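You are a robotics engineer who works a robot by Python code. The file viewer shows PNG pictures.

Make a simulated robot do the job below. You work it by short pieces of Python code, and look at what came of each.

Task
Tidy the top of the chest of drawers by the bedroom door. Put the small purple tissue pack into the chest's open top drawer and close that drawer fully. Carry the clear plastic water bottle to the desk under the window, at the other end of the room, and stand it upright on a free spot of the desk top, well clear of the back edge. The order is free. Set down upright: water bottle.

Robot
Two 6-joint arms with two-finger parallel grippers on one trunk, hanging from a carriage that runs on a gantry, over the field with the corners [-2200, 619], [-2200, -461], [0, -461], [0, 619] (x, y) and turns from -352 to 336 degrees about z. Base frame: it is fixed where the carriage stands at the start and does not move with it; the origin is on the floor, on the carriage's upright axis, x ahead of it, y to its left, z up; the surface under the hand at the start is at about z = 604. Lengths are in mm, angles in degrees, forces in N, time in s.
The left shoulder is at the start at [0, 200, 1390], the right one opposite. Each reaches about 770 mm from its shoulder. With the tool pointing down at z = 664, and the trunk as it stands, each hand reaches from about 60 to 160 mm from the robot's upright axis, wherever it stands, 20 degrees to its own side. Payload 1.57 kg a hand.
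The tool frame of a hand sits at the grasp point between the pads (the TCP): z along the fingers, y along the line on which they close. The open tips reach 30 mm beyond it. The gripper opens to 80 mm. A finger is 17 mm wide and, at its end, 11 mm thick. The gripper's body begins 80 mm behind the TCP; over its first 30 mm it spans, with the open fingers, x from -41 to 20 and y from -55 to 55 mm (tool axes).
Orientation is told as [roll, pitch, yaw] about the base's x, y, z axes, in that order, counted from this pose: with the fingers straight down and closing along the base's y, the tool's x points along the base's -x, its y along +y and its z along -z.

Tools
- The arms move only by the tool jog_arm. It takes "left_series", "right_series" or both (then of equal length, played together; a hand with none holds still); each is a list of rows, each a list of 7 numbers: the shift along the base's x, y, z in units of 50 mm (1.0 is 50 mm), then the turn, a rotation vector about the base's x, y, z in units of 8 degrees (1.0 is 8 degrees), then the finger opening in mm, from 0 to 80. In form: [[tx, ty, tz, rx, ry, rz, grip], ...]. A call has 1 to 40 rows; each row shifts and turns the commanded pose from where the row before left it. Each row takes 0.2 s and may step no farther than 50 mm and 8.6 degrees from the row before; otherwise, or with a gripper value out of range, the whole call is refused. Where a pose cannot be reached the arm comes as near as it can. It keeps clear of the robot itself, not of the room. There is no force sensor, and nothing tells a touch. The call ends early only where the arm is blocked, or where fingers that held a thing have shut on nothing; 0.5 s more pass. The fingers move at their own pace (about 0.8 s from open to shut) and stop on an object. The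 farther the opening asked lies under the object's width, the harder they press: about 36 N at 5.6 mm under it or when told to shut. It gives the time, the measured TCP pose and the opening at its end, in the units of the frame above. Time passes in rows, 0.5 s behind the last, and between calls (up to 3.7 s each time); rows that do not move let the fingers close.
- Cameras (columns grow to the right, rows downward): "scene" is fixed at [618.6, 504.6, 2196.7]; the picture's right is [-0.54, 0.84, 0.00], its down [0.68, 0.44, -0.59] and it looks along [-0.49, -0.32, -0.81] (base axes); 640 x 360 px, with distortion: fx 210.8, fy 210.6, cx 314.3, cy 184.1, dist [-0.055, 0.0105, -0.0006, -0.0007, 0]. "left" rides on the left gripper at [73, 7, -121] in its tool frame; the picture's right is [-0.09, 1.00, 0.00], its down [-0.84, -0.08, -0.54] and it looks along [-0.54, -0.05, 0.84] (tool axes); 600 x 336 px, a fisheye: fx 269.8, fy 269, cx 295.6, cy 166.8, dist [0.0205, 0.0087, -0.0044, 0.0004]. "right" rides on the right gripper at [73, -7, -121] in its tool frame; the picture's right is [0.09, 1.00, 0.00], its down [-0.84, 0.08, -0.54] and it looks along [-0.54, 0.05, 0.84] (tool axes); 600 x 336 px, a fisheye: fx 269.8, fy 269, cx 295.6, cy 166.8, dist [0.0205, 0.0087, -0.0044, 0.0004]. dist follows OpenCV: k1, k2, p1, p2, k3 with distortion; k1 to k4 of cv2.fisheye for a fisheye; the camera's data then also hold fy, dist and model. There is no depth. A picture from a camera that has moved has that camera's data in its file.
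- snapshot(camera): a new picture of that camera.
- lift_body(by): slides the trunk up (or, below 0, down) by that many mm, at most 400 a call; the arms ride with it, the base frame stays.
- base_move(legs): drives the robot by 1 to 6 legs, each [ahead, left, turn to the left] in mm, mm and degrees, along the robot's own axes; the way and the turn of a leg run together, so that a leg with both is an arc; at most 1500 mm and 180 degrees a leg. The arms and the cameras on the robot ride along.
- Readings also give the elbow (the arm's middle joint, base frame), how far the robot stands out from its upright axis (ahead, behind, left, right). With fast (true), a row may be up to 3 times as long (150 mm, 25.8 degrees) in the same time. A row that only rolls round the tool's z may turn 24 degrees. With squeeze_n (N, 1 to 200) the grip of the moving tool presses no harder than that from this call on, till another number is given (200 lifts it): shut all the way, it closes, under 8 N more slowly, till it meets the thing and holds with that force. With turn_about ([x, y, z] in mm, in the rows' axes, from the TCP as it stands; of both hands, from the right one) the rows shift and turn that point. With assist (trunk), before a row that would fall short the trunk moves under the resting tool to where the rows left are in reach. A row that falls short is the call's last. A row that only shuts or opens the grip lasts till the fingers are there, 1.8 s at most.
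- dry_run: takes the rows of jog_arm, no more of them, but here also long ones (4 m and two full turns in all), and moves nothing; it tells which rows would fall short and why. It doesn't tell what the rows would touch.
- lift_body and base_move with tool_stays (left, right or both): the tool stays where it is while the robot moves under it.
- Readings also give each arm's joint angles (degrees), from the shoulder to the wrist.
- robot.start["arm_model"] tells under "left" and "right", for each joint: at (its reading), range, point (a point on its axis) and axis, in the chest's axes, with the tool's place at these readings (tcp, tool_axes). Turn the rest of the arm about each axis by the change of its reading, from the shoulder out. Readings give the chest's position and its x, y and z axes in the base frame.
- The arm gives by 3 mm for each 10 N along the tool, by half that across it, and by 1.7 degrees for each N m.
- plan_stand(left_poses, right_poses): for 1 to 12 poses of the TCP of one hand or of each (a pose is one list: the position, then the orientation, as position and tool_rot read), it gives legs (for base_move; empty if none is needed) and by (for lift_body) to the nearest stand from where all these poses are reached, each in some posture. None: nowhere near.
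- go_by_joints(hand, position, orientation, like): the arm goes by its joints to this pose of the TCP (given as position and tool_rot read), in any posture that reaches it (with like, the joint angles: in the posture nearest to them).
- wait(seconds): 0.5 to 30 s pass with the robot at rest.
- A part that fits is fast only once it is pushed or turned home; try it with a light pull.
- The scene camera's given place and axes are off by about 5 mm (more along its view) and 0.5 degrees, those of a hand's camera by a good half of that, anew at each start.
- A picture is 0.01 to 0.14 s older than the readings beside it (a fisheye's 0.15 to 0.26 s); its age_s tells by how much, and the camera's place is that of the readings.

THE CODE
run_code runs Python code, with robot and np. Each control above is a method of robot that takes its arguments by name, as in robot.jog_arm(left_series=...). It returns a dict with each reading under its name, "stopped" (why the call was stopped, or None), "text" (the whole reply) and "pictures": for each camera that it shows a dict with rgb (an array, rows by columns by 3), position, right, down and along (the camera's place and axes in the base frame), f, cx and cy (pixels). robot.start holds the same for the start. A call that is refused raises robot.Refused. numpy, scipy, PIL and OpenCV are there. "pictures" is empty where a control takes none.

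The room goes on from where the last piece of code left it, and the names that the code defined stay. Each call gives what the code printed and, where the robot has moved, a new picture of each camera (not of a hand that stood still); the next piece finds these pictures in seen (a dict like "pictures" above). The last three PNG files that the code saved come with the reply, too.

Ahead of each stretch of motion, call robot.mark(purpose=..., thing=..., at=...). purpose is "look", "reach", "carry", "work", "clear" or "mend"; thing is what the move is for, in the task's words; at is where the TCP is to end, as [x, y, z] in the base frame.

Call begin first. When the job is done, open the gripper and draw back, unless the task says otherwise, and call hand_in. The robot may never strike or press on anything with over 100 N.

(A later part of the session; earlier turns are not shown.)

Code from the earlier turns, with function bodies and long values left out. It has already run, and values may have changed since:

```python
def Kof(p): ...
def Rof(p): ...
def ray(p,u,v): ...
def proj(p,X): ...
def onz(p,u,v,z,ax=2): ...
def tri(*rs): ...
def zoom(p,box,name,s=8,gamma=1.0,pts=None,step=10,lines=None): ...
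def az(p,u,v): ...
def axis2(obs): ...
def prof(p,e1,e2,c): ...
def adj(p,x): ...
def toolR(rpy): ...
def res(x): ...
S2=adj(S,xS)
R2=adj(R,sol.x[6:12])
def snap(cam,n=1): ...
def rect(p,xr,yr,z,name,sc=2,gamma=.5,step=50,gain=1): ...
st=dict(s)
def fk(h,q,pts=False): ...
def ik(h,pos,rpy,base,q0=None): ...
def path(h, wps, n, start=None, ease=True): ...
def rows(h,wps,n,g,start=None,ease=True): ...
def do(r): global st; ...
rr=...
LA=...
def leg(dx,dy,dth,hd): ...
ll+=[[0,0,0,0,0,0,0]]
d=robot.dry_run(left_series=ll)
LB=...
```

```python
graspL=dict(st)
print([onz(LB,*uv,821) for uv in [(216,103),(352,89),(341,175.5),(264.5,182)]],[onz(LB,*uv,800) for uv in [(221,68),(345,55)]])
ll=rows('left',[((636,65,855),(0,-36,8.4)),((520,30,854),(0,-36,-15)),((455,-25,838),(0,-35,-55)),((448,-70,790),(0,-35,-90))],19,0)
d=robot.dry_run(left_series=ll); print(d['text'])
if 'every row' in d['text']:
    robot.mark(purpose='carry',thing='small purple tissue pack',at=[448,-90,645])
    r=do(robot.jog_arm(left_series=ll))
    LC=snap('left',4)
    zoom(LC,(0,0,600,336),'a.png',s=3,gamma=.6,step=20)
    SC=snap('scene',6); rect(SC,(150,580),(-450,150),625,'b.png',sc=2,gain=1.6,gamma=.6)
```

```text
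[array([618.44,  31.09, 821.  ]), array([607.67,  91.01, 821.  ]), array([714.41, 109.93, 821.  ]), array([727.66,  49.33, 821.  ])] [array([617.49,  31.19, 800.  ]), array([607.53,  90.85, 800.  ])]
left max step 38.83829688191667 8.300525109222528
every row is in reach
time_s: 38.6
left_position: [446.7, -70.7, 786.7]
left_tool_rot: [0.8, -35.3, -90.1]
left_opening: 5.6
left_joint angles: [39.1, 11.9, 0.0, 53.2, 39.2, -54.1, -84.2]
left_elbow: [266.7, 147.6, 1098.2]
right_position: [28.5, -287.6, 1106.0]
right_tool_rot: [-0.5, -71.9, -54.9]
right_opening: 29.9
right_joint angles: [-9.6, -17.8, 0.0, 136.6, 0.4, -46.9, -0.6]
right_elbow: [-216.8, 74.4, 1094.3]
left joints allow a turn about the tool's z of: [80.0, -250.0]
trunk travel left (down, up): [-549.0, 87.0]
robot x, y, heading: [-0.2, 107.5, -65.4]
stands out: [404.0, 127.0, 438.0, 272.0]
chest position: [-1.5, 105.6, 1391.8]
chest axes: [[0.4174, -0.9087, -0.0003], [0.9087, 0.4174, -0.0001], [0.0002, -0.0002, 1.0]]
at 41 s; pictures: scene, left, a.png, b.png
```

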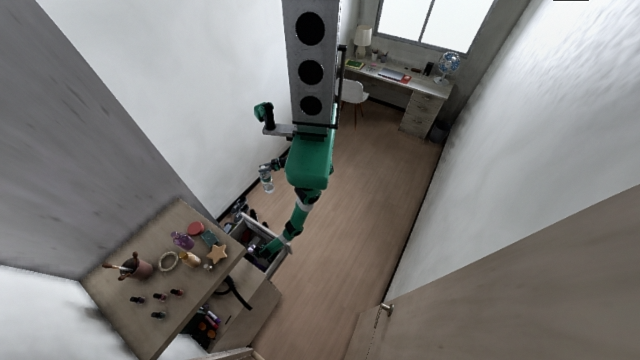

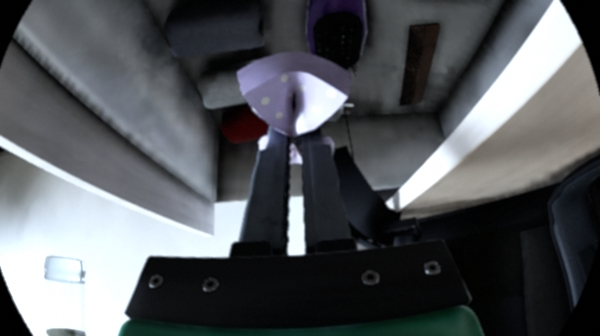

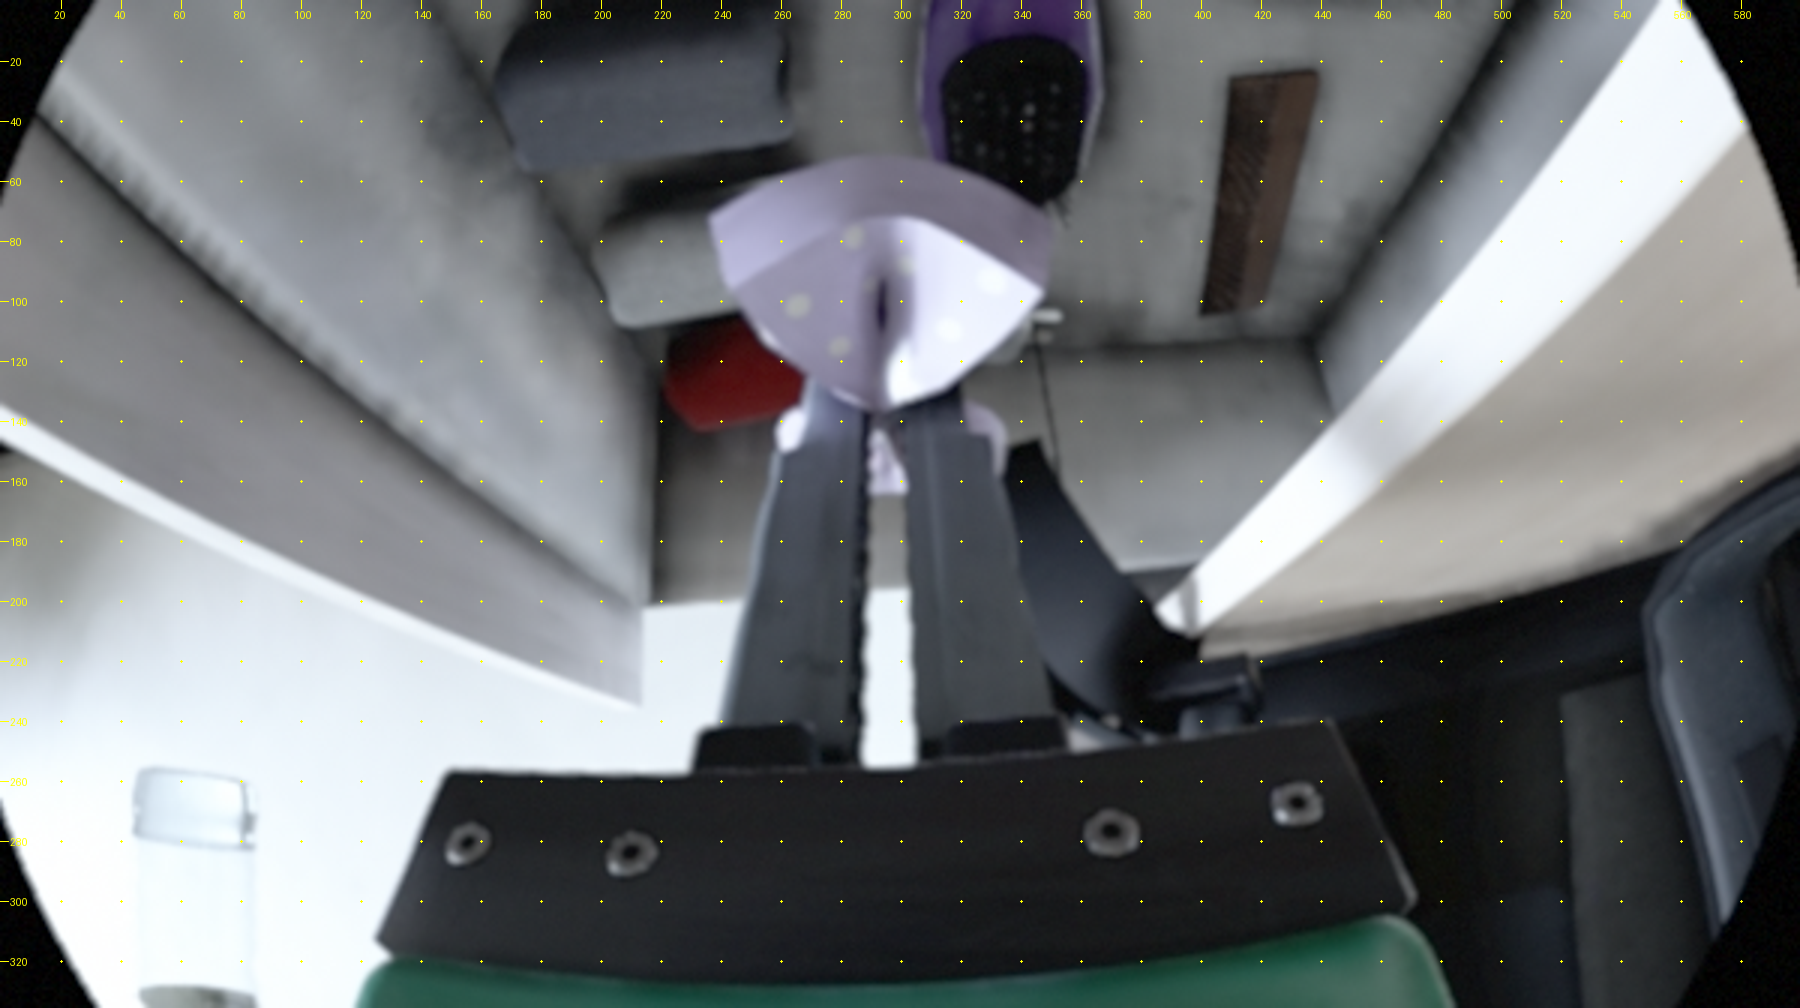

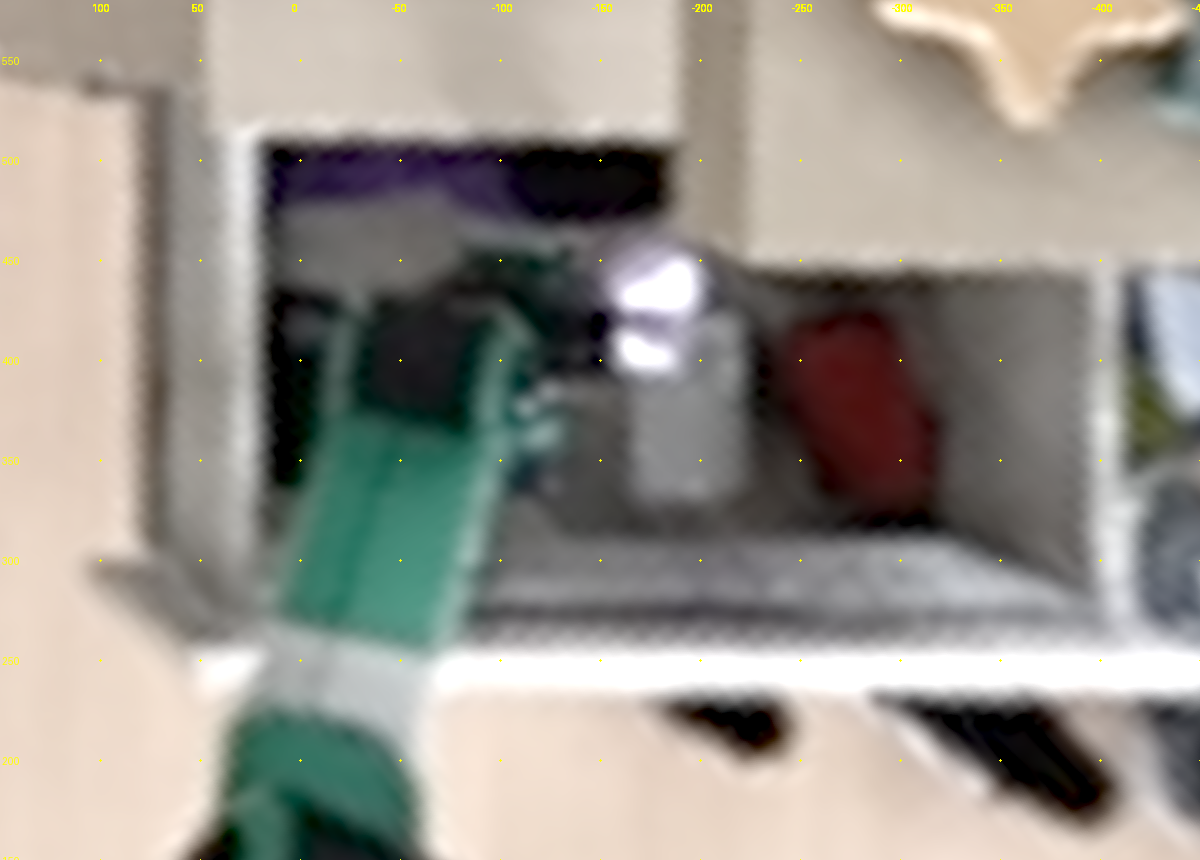

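```python
rect(LC,(270,700),(-380,20),615,'a.png',sc=2.5,gamma=.6)
zoom(LC,(300,90,460,260),'b.png',s=7,gamma=.45)
for n,uv in dict(brushL=(306,28),brushR=(367,28),sock1a=(262,10),sock1b=(264,44),sock1c=(172,56),sock2=(265,50),floorc=(218,118),floorc2=(438,112),plug=(348,105)).items():
    print(n,[onz(LC,*uv,z) for z in (604,620,645)])
print('front top',[onz(LC,*uv,780) for uv in [(0,134),(0,145),(100,194),(212,235)]])
print('inner top',[onz(LC,*uv,740) for uv in [(20,35),(214,202),(290,196),(380,189)]])
print('chest edge',[onz(LC,*uv,800) for uv in [(582,42),(398,212),(480,138)]], [onz(LC,*uv,782) for uv in [(555,0),(384,202),(460,122)]])
print('strap end',[onz(LC,340,148,y,1) for y in (-140,-170,-230)])
print('pack near',[onz(LC,*uv,z) for uv,z in [((236,72),752),((292,52),752),((350,70),752),((292,72),772)]])
print('buckle',tri(ray(LC,417,222),ray(R2,331,16)))
```

```text
brushL [array([ 466.04, -134.6 ,  604.  ]), array([ 465.16, -121.71,  620.  ]), array([ 463.77, -101.57,  645.  ])]
brushR [array([ 534.5, -138.8,  604. ]), array([ 529.05, -125.63,  620.  ]), array([ 520.53, -105.05,  645.  ])]
sock1a [array([ 422.77, -104.11,  604.  ]), array([424.77, -93.26, 620.  ]), array([427.91, -76.3 , 645.  ])]
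sock1b [array([ 417.26, -151.96,  604.  ]), array([ 419.63, -137.91,  620.  ]), array([ 423.34, -115.96,  645.  ])]
sock1c [array([ 304.98, -145.4 ,  604.  ]), array([ 314.85, -131.79,  620.  ]), array([ 330.27, -110.52,  645.  ])]
sock2 [array([ 416.87, -161.66,  604.  ]), array([ 419.27, -146.97,  620.  ]), array([ 423.02, -124.  ,  645.  ])]
floorc [array([ 317.11, -293.64,  604.  ]), array([ 326.17, -270.13,  620.  ]), array([ 340.32, -233.41,  645.  ])]
floorc2 [array([ 699.47, -328.42,  604.  ]), array([ 683.01, -302.59,  620.  ]), array([ 657.28, -262.24,  645.  ])]
plug [array([ 526.38, -293.08,  604.  ]), array([ 521.47, -269.61,  620.  ]), array([ 513.79, -232.94,  645.  ])]
front top [array([280.71,  -9.26, 780.  ]), array([263.11, -18.99, 780.  ]), array([ 268.71, -123.33,  780.  ]), array([ 287.11, -368.76,  780.  ])]
inner top [array([312.03,  18.81, 740.  ]), array([ 312.99, -307.8 ,  740.  ]), array([ 426.12, -304.22,  740.  ]), array([ 555.81, -310.37,  740.  ])]
chest edge [array([535.16,  26.44, 800.  ]), array([ 533.8 , -182.15,  800.  ]), array([529.45, -34.38, 800.  ])] [array([536.81,  27.52, 782.  ]), array([ 530.61, -212.87,  782.  ]), array([534.35, -51.6 , 782.  ])]
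strap end [array([ 481.25, -140.  ,  750.08]), array([ 485.55, -170.  ,  735.93]), array([ 494.15, -230.  ,  707.63])]
pack near [array([422.67, -37.75, 752.  ]), array([450.94, -28.85, 752.  ]), array([479.  , -44.36, 752.  ]), array([450.47, -20.59, 772.  ])]
buckle (array([ 539.7, -154.7,  815.3]), [0.2, 0.2])
at 41 s; pictures: a.png, b.png
```

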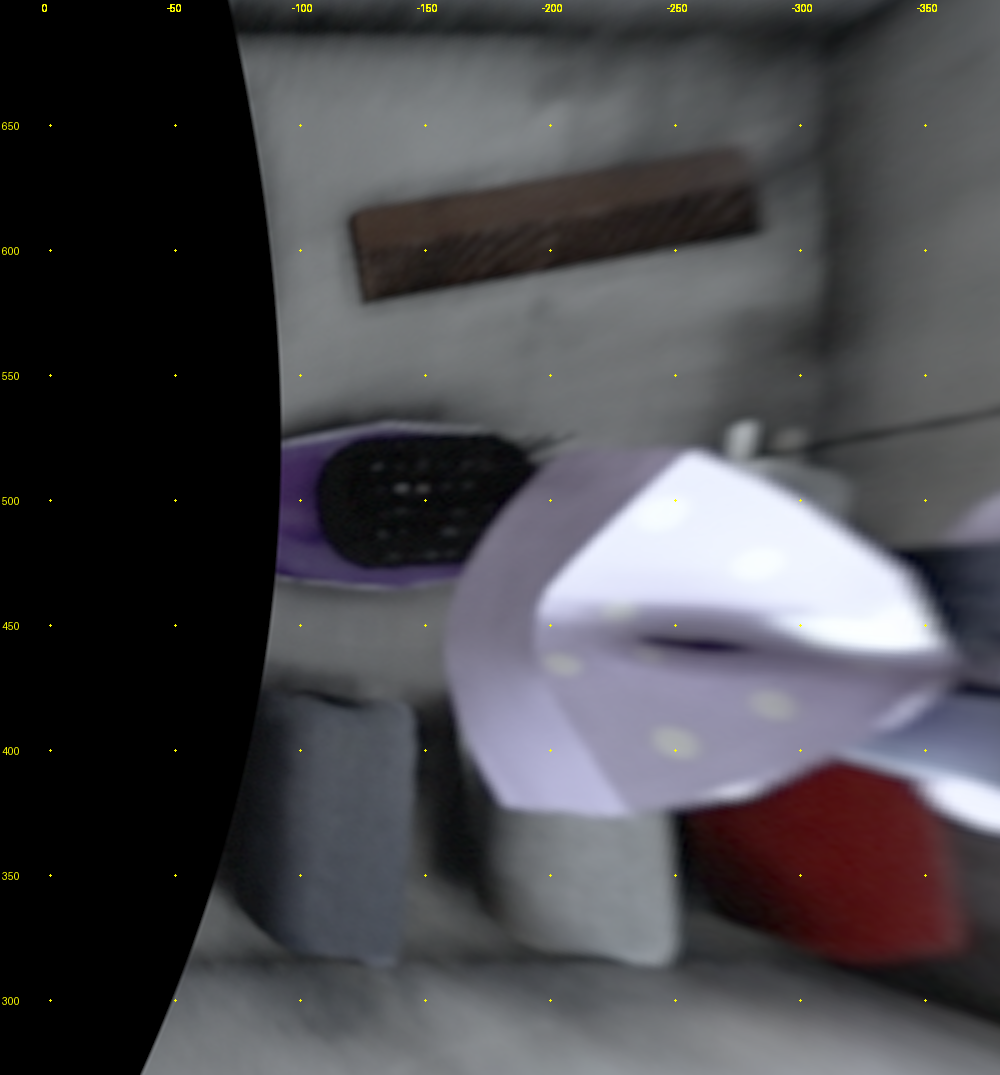

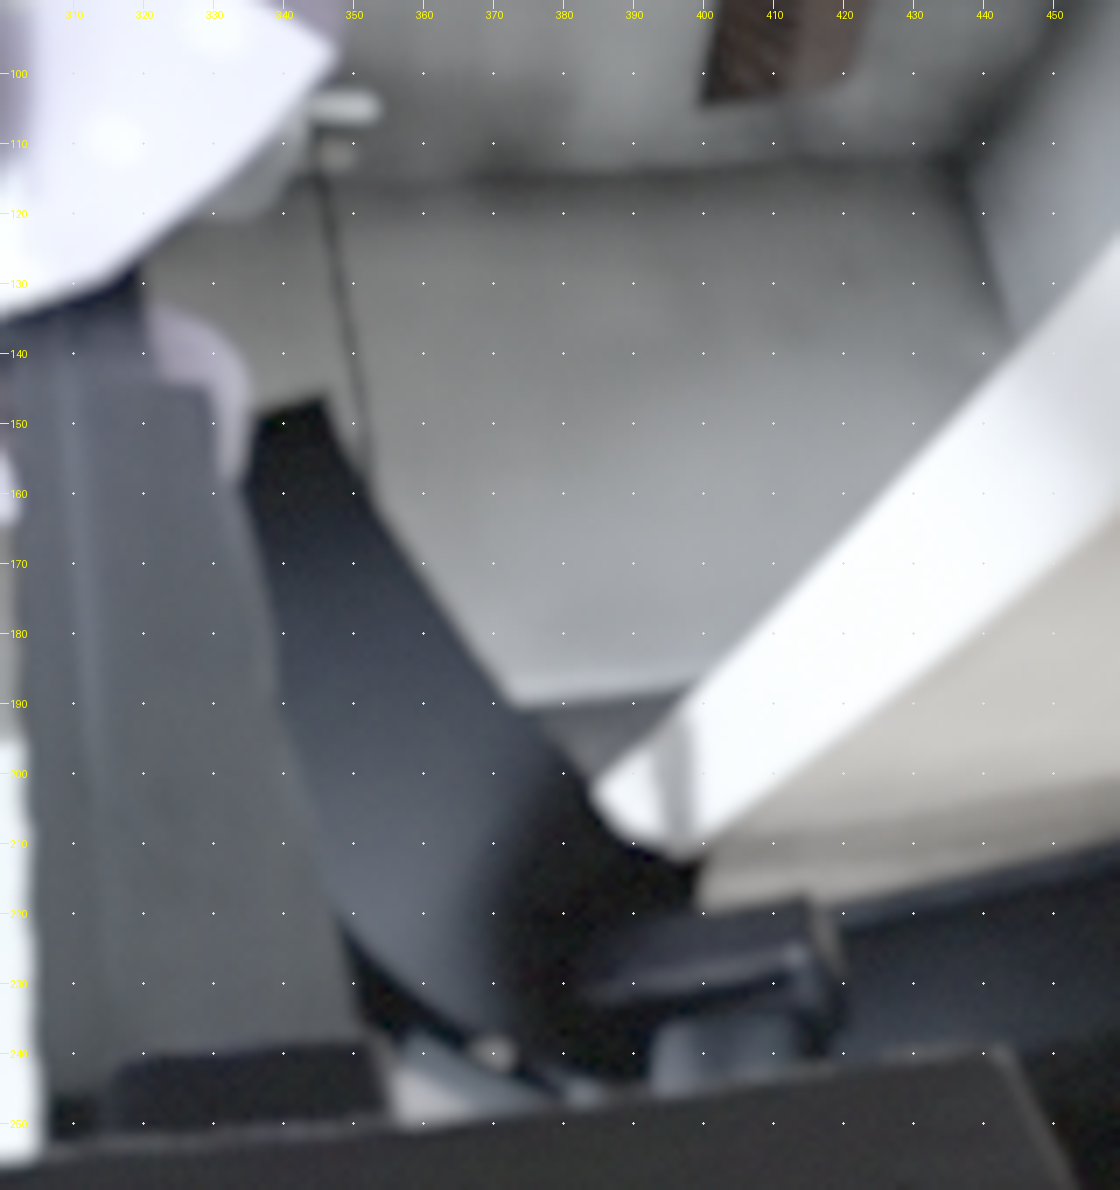

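```python
ll=rows('left',[((451,-128,782),(0,-34,-90))],4,0,start=((447.3,-70.5,788),(0,-35,-90)))
d=robot.dry_run(left_series=ll); print(d['text'])
if 'every row' in d['text']:
    robot.mark(purpose='carry',thing='small purple tissue pack',at=[451,-128,660])
    r=do(robot.jog_arm(left_series=ll))
    if not r['stopped']:
        r=do(robot.lift_body(by=float(660-r['left_position'][2])))
    LD=snap('left',3)
    zoom(LD,(0,0,600,336),'a.png',s=3,gamma=.6,step=20)
```

```text
left max step 18.00468190231034 0.31079810280390424
every row is in reach
time_s: 42.1
left_position: [450.3, -129.5, 782.2]
left_tool_rot: [0.8, -34.0, -90.0]
left_opening: 6.1
left_joint angles: [29.7, 23.5, 0.0, 33.4, 41.3, -42.7, -81.7]
left_elbow: [301.2, 101.2, 1124.7]
right_position: [29.1, -288.6, 1105.4]
right_tool_rot: [-0.5, -71.9, -54.9]
right_opening: 29.9
right_joint angles: [-9.6, -17.8, 0.0, 136.6, 0.4, -46.9, -0.6]
right_elbow: [-216.8, 74.4, 1094.3]
left joints allow a turn about the tool's z of: [90.0, -250.0]
trunk travel left (down, up): [-549.0, 87.0]
robot x, y, heading: [-0.2, 107.5, -65.4]
stands out: [429.0, 127.0, 416.0, 272.0]
chest position: [-1.4, 105.5, 1391.8]
chest axes: [[0.4174, -0.9087, 0.0], [0.9087, 0.4174, 0.0001], [0.0, -0.0001, 1.0]]
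time_s: 44.2
left_position: [449.6, -127.9, 660.7]
left_tool_rot: [0.8, -34.0, -90.1]
left_opening: 6.0
left_joint angles: [29.7, 23.2, 0.0, 33.9, 41.1, -43.0, -81.5]
left_elbow: [304.2, 99.2, 1004.8]
right_position: [31.0, -287.6, 984.4]
right_tool_rot: [-0.5, -71.9, -54.9]
right_opening: 29.9
right_joint angles: [-9.7, -17.7, 0.0, 136.7, 0.3, -47.0, -0.5]
right_elbow: [-216.1, 71.5, 965.9]
trunk travel left (down, up): [-427.0, 209.0]
robot x, y, heading: [-0.2, 107.5, -65.4]
stands out: [429.0, 126.0, 416.0, 272.0]
chest position: [-2.0, 103.9, 1268.5]
chest axes: [[0.4174, -0.9087, 0.0], [0.9087, 0.4174, 0.0001], [-0.0001, 0.0, 1.0]]
at 45 s; pictures: scene, right, left, a.png
```

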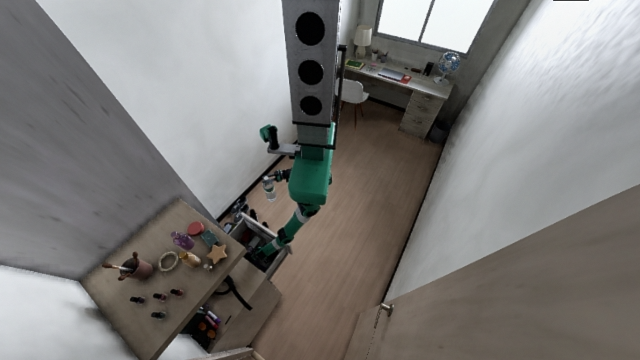

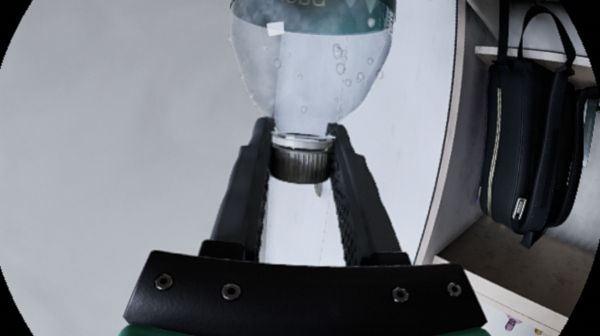

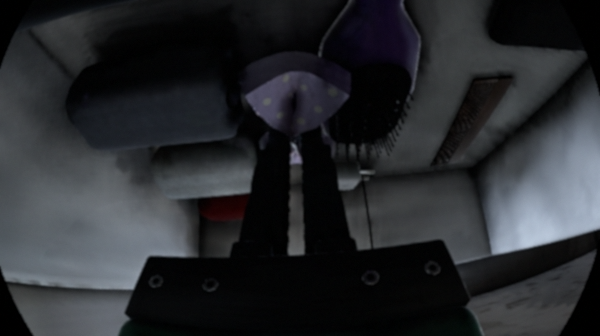

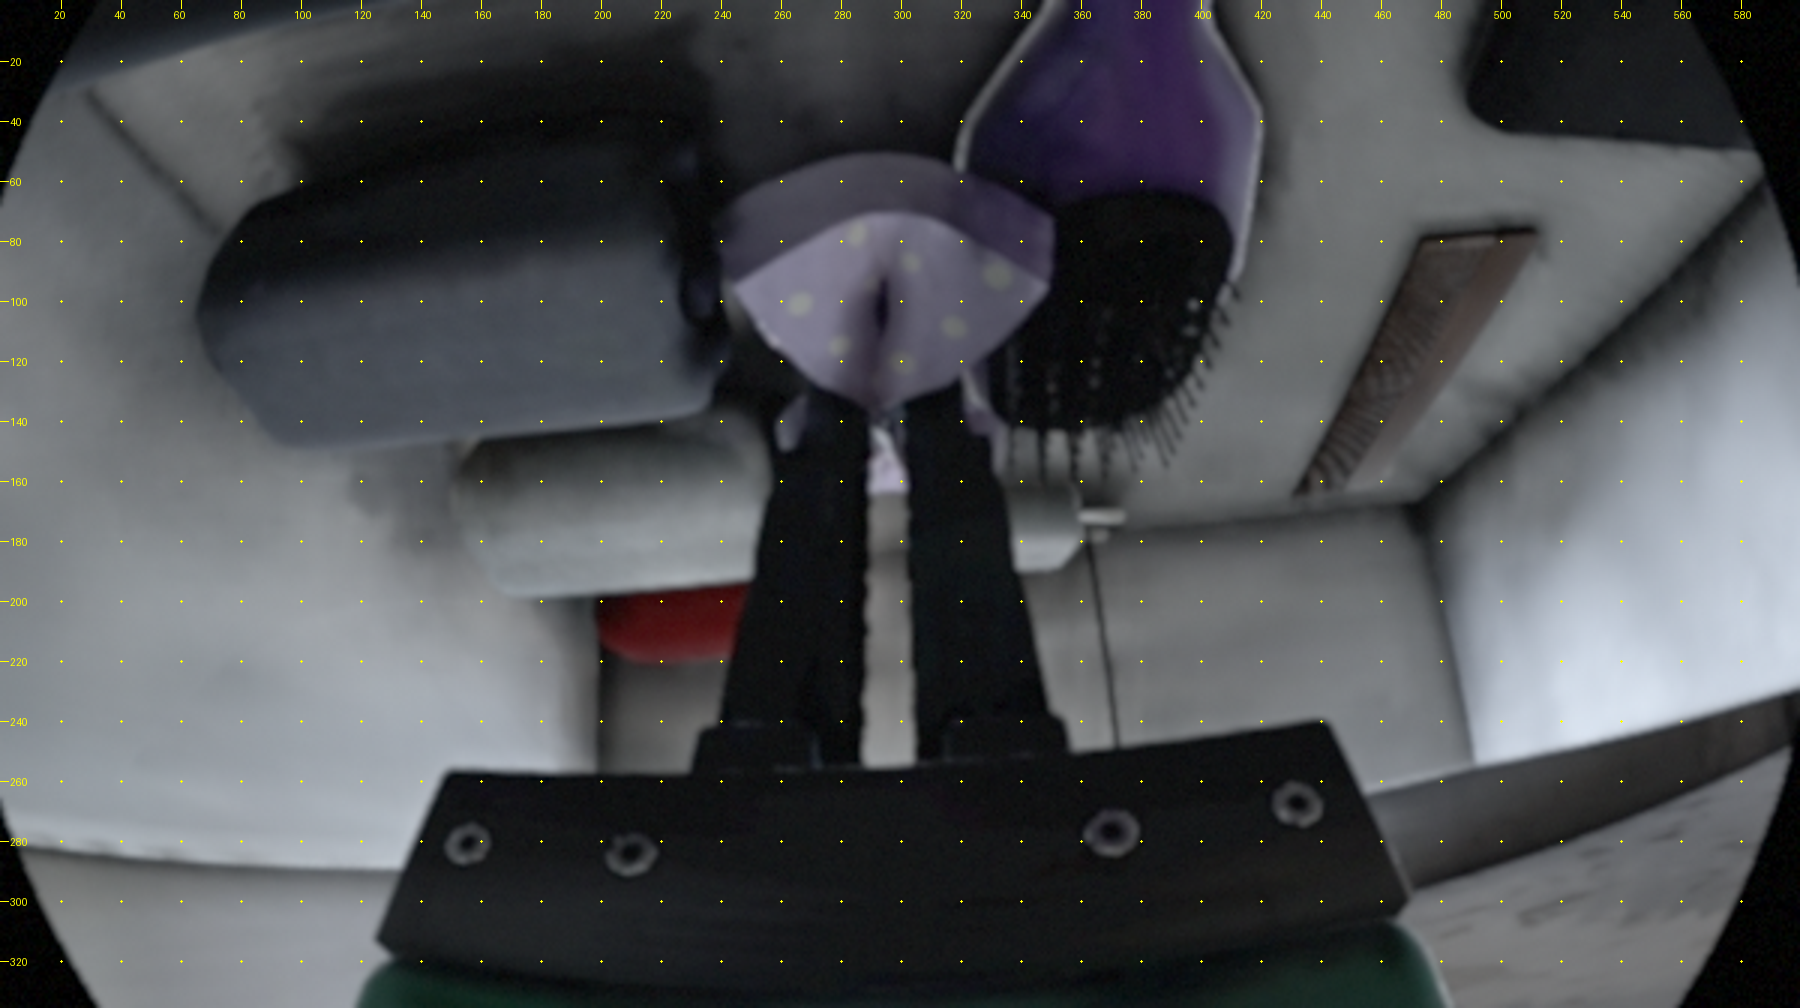

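```python
RD=seen['right']
ll=[[0,0,0,0,0,0,16],[0,0,.02,0,0,0,28],[0,0,.03,0,0,0,40],[0,0,.02,0,0,0,52],[0,0,.01,0,0,0,62],[0,0,0,0,0,0,70],[0,.02,.08,0,0,0,70],[-.02,.05,.16,0,0,0,70],[-.02,.05,.14,0,0,0,70]]
d=robot.dry_run(left_series=ll); print(d['text'])
if 'every row' in d['text']:
    robot.mark(purpose='clear',thing='small purple tissue pack',at=[448,-122,684])
    r=do(robot.jog_arm(left_series=ll))
    LE=snap('left',3)
    zoom(LE,(0,0,600,336),'a.png',s=3,gamma=.6,step=20)
    RE=snap('right',3); zoom(RE,(440,0,600,260),'b.png',s=5,gamma=.6)
```

```text
every row is in reach
time_s: 47.5
left_position: [448.3, -122.9, 684.4]
left_tool_rot: [0.9, -33.9, -90.1]
left_opening: 69.7
left_joint angles: [30.2, 16.7, 0.0, 51.8, 34.6, -52.3, -72.5]
left_elbow: [274.0, 116.4, 987.4]
right_position: [29.5, -286.7, 982.8]
right_tool_rot: [-0.5, -71.9, -54.9]
right_opening: 29.9
right_joint angles: [-9.7, -17.8, 0.0, 136.6, 0.3, -46.8, -0.5]
right_elbow: [-219.9, 74.1, 969.1]
left joints allow a turn about the tool's z of: [100.0, -240.0]
trunk travel left (down, up): [-427.0, 209.0]
robot x, y, heading: [-0.2, 107.5, -65.4]
stands out: [436.0, 127.0, 418.0, 272.0]
chest position: [-2.2, 103.9, 1268.6]
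chest axes: [[0.4174, -0.9087, -0.0001], [0.9087, 0.4174, 0.0], [0.0, -0.0001, 1.0]]
at 47 s; pictures: scene, left, a.png, b.png
```

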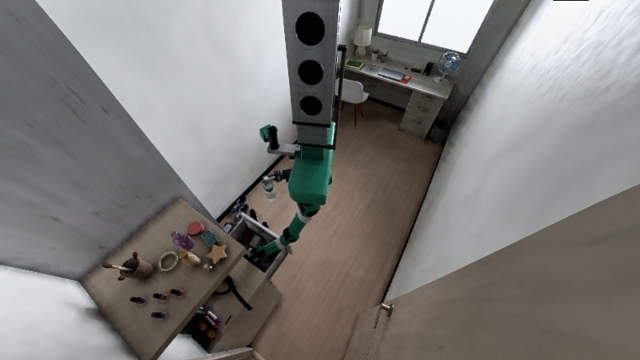

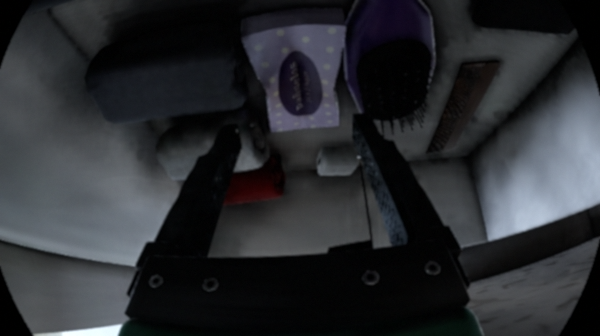

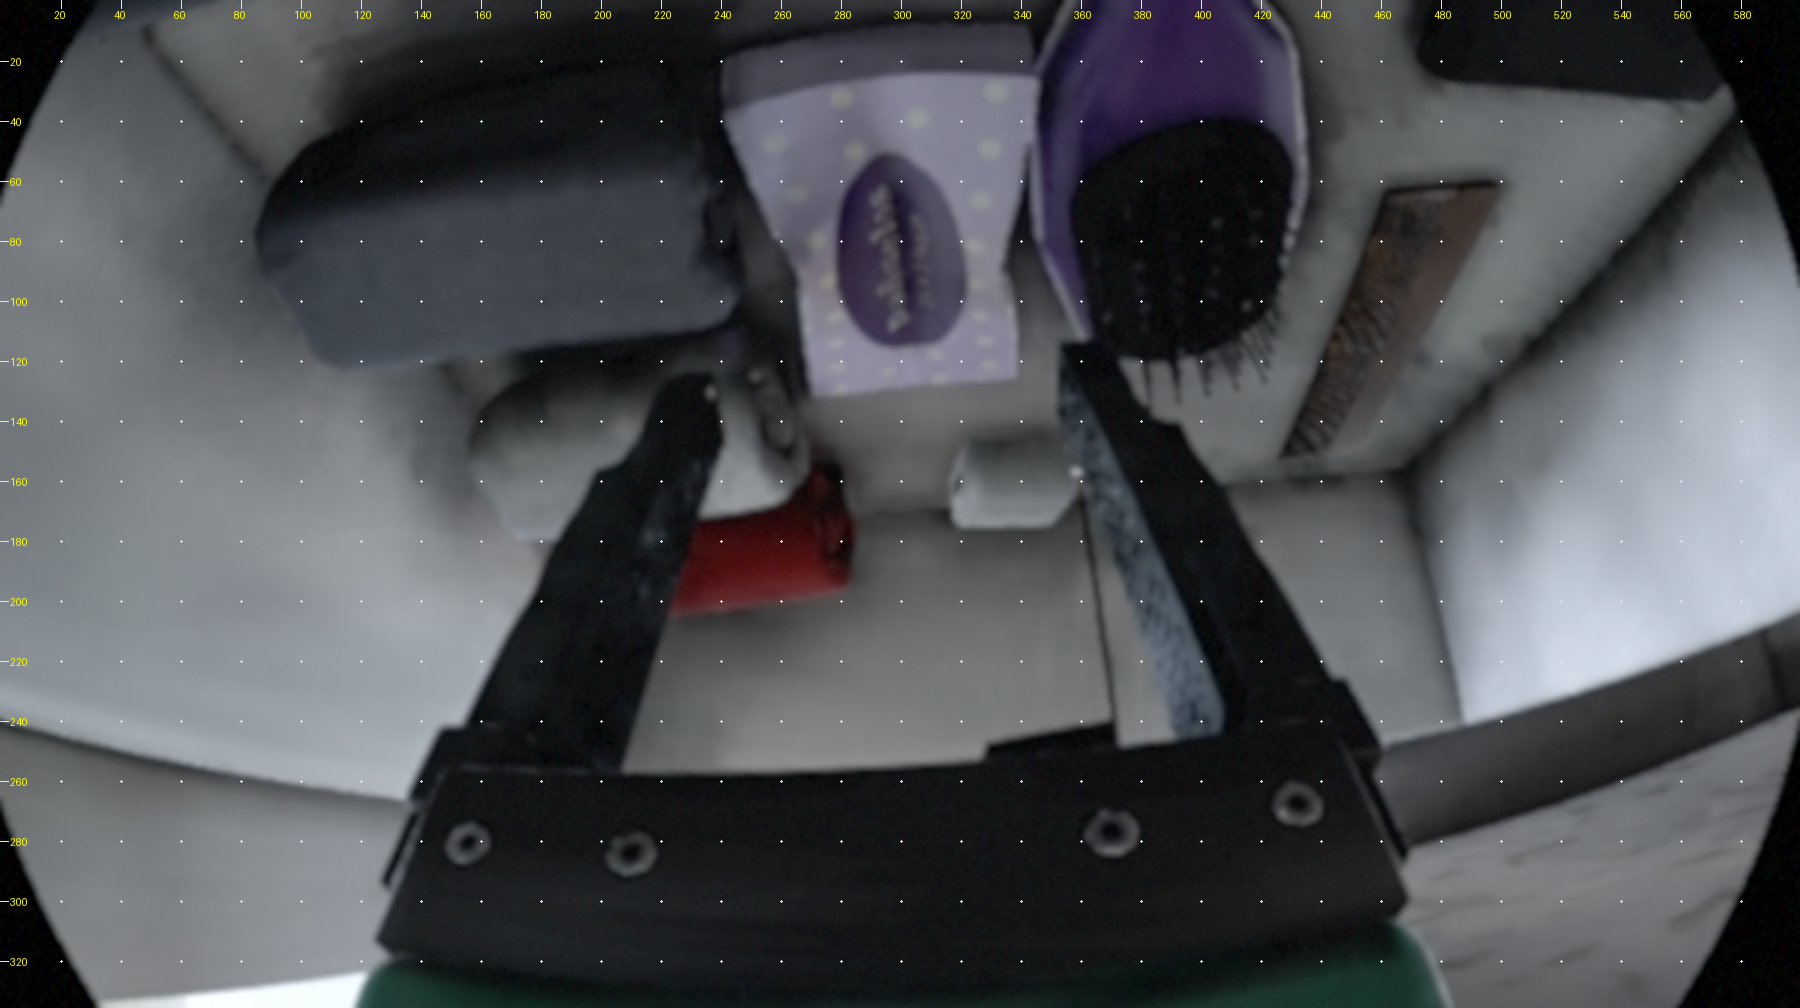

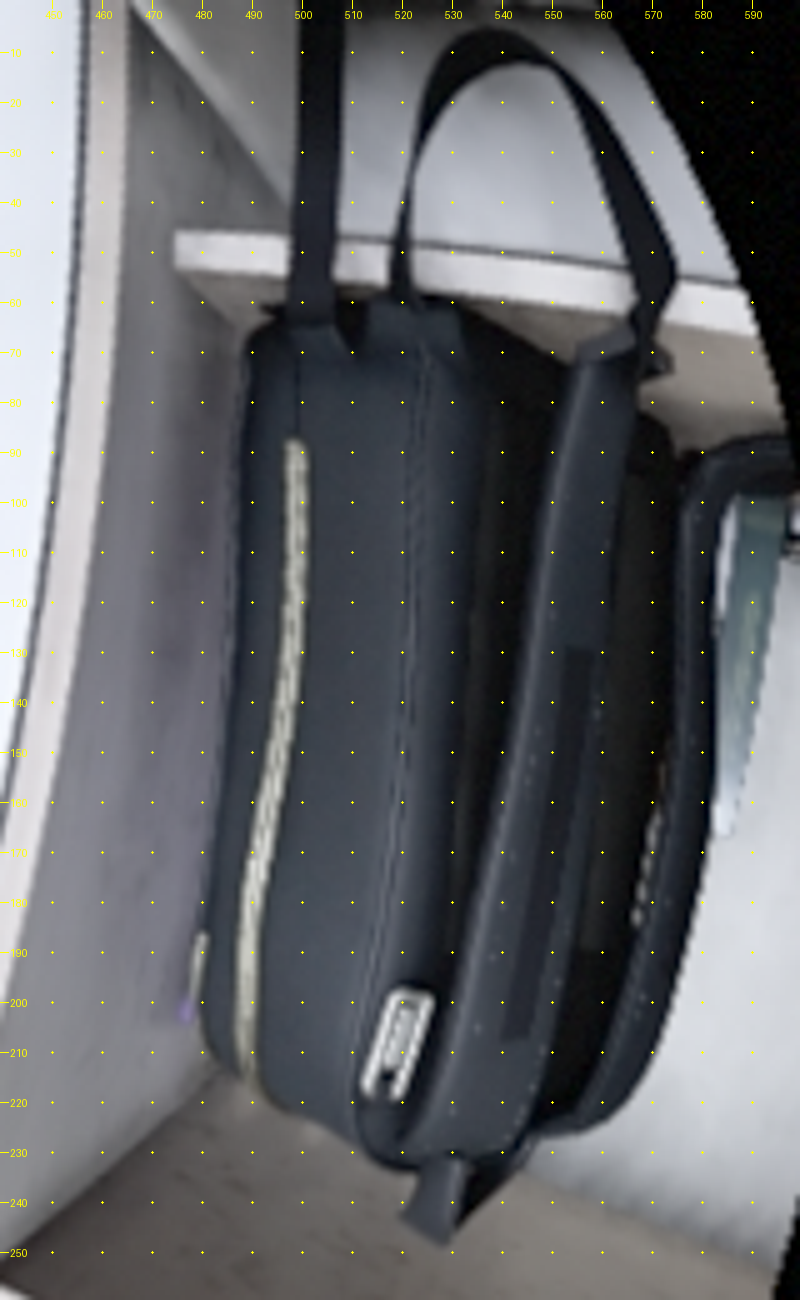

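```python
print('brush',onz(LD,420,40,615),onz(LE,434,45,615))
for bz in (1330,1360,1390):
    B=(-2,104,-65.3,bz); print('trunk',bz)
    for p in [(400,-90,815),(290,-80,835),(225,-80,815),(235,-80,762),(370,-80,762),(512,-80,762)]:
        o=[]
        for yw in (-70,-50,-30,-10):
            ok=[]
            for ph in (40,50,60,70):
                q,m,e=ik('left',p,(0,-ph,yw),B)
                if m>1 and e<1: ok.append(ph)
            o.append((yw,ok))
        print(p,o)
```

```text
brush [521.02 -91.15 615.  ] [ 545.65 -108.32  615.  ]
trunk 1330
(400, -90, 815) [(-70, [50, 60, 70]), (-50, [40, 50, 60, 70]), (-30, [50, 60, 70]), (-10, [])]
(290, -80, 835) [(-70, [40, 50, 60, 70]), (-50, [50, 60, 70]), (-30, []), (-10, [])]
(225, -80, 815) [(-70, [40, 50, 60, 70]), (-50, []), (-30, []), (-10, [])]
(235, -80, 762) [(-70, [40, 50, 60, 70]), (-50, []), (-30, []), (-10, [])]
(370, -80, 762) [(-70, [40, 50, 60, 70]), (-50, [40, 50, 60, 70]), (-30, [40, 50, 60, 70]), (-10, [])]
(512, -80, 762) [(-70, [40, 50, 60]), (-50, [40, 50, 60, 70]), (-30, [40, 50, 60, 70]), (-10, [40, 50, 60])]
trunk 1360
(400, -90, 815) [(-70, [40, 50, 60, 70]), (-50, [40, 50, 60, 70]), (-30, [40, 50, 60, 70]), (-10, [])]
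(290, -80, 835) [(-70, [40, 50, 60, 70]), (-50, [40, 50, 60, 70]), (-30, []), (-10, [])]
(225, -80, 815) [(-70, [40, 50, 60, 70]), (-50, []), (-30, []), (-10, [])]
(235, -80, 762) [(-70, [40, 50, 60, 70]), (-50, [40, 50]), (-30, []), (-10, [])]
(370, -80, 762) [(-70, [40, 50, 60, 70]), (-50, [40, 50, 60, 70]), (-30, [40, 50, 60]), (-10, [])]
(512, -80, 762) [(-70, [40, 50]), (-50, [40, 50, 60]), (-30, [40, 50, 60]), (-10, [40, 50])]
trunk 1390
(400, -90, 815) [(-70, [40, 50, 60, 70]), (-50, [40, 50, 60, 70]), (-30, [40, 50, 60, 70]), (-10, [])]
(290, -80, 835) [(-70, [40, 50, 60, 70]), (-50, [40, 50, 60, 70]), (-30, []), (-10, [])]
(225, -80, 815) [(-70, [40, 50, 60, 70]), (-50, []), (-30, []), (-10, [])]
(235, -80, 762) [(-70, [40, 50, 60]), (-50, [40, 50]), (-30, []), (-10, [])]
(370, -80, 762) [(-70, [40, 50, 60]), (-50, [40, 50, 60]), (-30, [40, 50, 60]), (-10, [40, 50])]
(512, -80, 762) [(-70, []), (-50, [40]), (-30, [40]), (-10, [])]
at 47 s; pictures: none, as the robot has not moved
```

```python
robot.mark(purpose='clear',thing='open top drawer',at=[448,-123,746])
r=do(robot.lift_body(by=62))
ll=rows('left',[((405,-95,812),(0,-45,-78)),((290,-80,838),(0,-48,-68)),((228,-80,805),(0,-45,-66))],12,[55,40,25,12]+[0]*8)
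d=robot.dry_run(left_series=ll); print(d['text'])
if 'every row' in d['text'] and not r['stopped']:
    robot.mark(purpose='reach',thing='open top drawer',at=[250,-80,765])
    r=do(robot.jog_arm(left_series=ll))
    LF=snap('left',3)
    zoom(LF,(0,0,600,336),'a.png',s=3,gamma=.7,step=20,lines=[[(278,97,780),(278,-367,780),(278,-367,600)]])
```

```text
time_s: 48.8
left_position: [450.5, -123.9, 744.9]
left_tool_rot: [0.7, -34.1, -90.2]
left_opening: 69.7
left_joint angles: [30.3, 16.6, 0.0, 51.8, 34.7, -52.3, -72.6]
left_elbow: [277.8, 120.4, 1049.1]
right_position: [29.9, -286.3, 1044.3]
right_tool_rot: [-0.5, -71.9, -54.9]
right_opening: 29.9
right_joint angles: [-9.8, -17.9, 0.0, 136.6, 0.2, -46.8, -0.4]
right_elbow: [-219.0, 71.6, 1028.6]
trunk travel left (down, up): [-489.0, 147.0]
robot x, y, heading: [-0.2, 107.5, -65.4]
stands out: [436.0, 127.0, 418.0, 272.0]
chest position: [-2.6, 104.9, 1329.7]
chest axes: [[0.4174, -0.9087, -0.0001], [0.9087, 0.4174, 0.0], [0.0, -0.0001, 1.0]]
left max step 31.791525212698897 5.235674796556385
left hand would fall short: row 3 (row 3: joint 5 at its end (1 is at the shoulder); short by 30.0 mm and 5.0 degrees; another posture of the arm reaches the last pose; with assist the robot looks for a place from which the rows are in reach)
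at 49 s; pictures: scene, right, left
```

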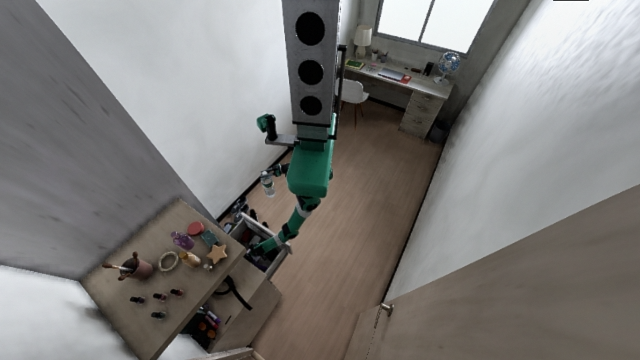

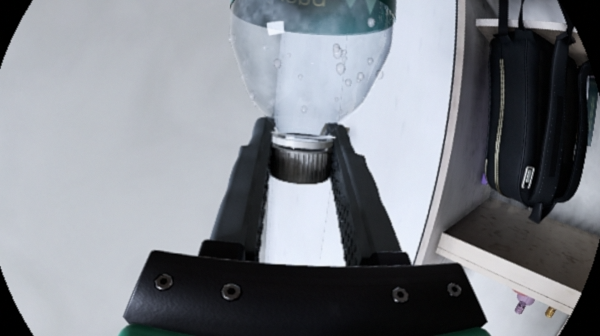

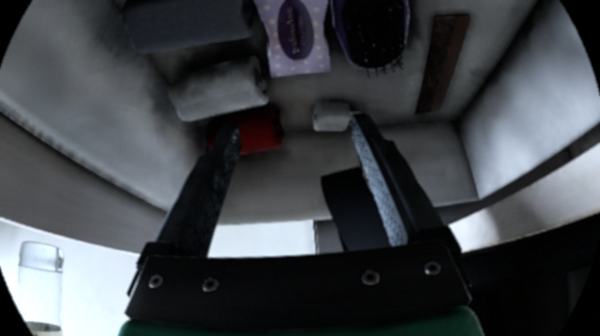

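```python
def curB():
    a=np.array(st['chest axes'][0]); c=st['chest position']; return (c[0],c[1],np.degrees(np.arctan2(a[1],a[0])),c[2])
def chk(h,wps,n,B=None,start=None):
    Pp,Ee=path(h,wps,n,start); q=None
    for p,e in zip(Pp,Ee):
        q,m,er=ik(h,p,e,B or curB(),q); print(p.round(0),e.round(0),q,m,er)
w=[((425,-120,780),(0,-47,-80)),((370,-112,820),(0,-53,-72)),((290,-100,834),(0,-52,-70)),((228,-90,800),(0,-47,-68))]
chk('left',w,13)
ll=rows('left',w,13,[55,40,25,12]+[0]*9)
d=robot.dry_run(left_series=ll); print(d['text'])
```

```text
[ 450. -124.  745.] [  1. -34. -90.] [ 31.  17.   0.  51.  35. -52. -74.] 2.9 0.0
[ 450. -124.  747.] [  1. -35. -89.] [ 31.  16.   0.  52.  36. -52. -74.] 3.0 0.0
[ 447. -123.  754.] [  0. -38. -87.] [ 32.  13.   0.  56.  39. -52. -74.] 3.5 0.0
[ 439. -122.  764.] [  0. -43. -84.] [ 32.   9.   0.  63.  43. -50. -73.] 4.6 0.0
[ 427. -120.  778.] [  0. -47. -80.] [ 32.   3.   0.  71.  45. -48. -70.] 6.7 0.0
[ 408. -118.  796.] [  0. -50. -76.] [ 29.  -4.   0.  81.  45. -45. -64.] 10.4 0.0
[ 382. -114.  815.] [  0. -53. -73.] [ 24. -11.   0.  91.  41. -39. -55.] 15.6 0.0
[ 354. -110.  824.] [  0. -53. -71.] [ 18. -16.   0.  97.  34. -36. -44.] 19.4 0.0
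[ 325. -105.  831.] [  0. -53. -71.] [ 10. -21.   0. 102.  24. -32. -30.] 22.7 0.0
[ 295. -101.  834.] [  0. -52. -70.] [  0. -24.   0. 106.   8. -30. -10.] 25.2 0.0
[269. -97. 829.] [  0. -51. -69.] [-11. -26.   0. 106. -12. -30.  15.] 24.7 0.0
[247. -93. 816.] [  0. -49. -69.] [-22. -26.   0. 104. -25. -34.  34.] 21.2 0.0
[233. -91. 805.] [  0. -48. -68.] [-28. -25.   0. 102. -32. -37.  44.] 18.1 0.0
[228. -90. 800.] [  0. -47. -68.] [-30. -24.   0. 101. -33. -38.  47.] 16.9 0.0
left max step 32.64268944789327 5.312076936508149
every row is in reach
at 49 s; pictures: scene
```

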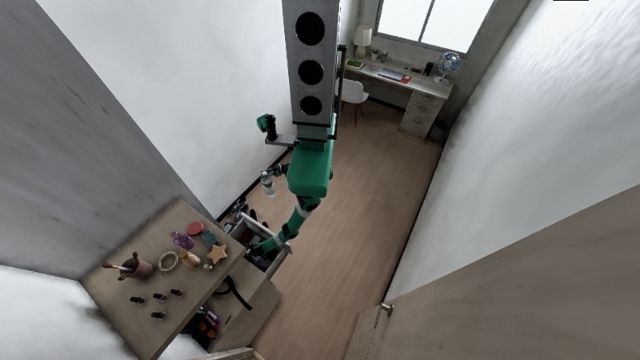

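```python
robot.mark(purpose='reach',thing='open top drawer',at=[250,-90,765])
r=do(robot.jog_arm(left_series=ll))
LF=snap('left',3)
zoom(LF,(0,0,600,336),'a.png',s=3,gamma=.7,step=20,lines=[[(278,0,780),(278,-367,780),(278,-367,600)]])
RF=snap('right',3)
```

```text
time_s: 52.1
left_position: [226.2, -87.9, 799.3]
left_tool_rot: [0.2, -47.0, -68.0]
left_opening: 9.4
left_joint angles: [-32.4, -24.4, 0.0, 101.0, -35.4, -39.3, 50.2]
left_elbow: [194.2, 282.5, 1039.9]
right_position: [29.9, -286.3, 1044.8]
right_tool_rot: [-0.5, -71.9, -54.9]
right_opening: 29.9
right_joint angles: [-9.8, -17.9, 0.0, 136.6, 0.2, -46.9, -0.4]
right_elbow: [-219.0, 71.6, 1028.6]
left joints allow a turn about the tool's z of: [220.0, -120.0]
trunk travel left (down, up): [-489.0, 147.0]
robot x, y, heading: [-0.2, 107.5, -65.4]
stands out: [404.0, 148.0, 314.0, 272.0]
chest position: [-2.6, 104.9, 1329.7]
chest axes: [[0.4174, -0.9087, -0.0001], [0.9087, 0.4174, 0.0], [0.0, -0.0001, 1.0]]
at 52 s; pictures: scene, left, a.png
```

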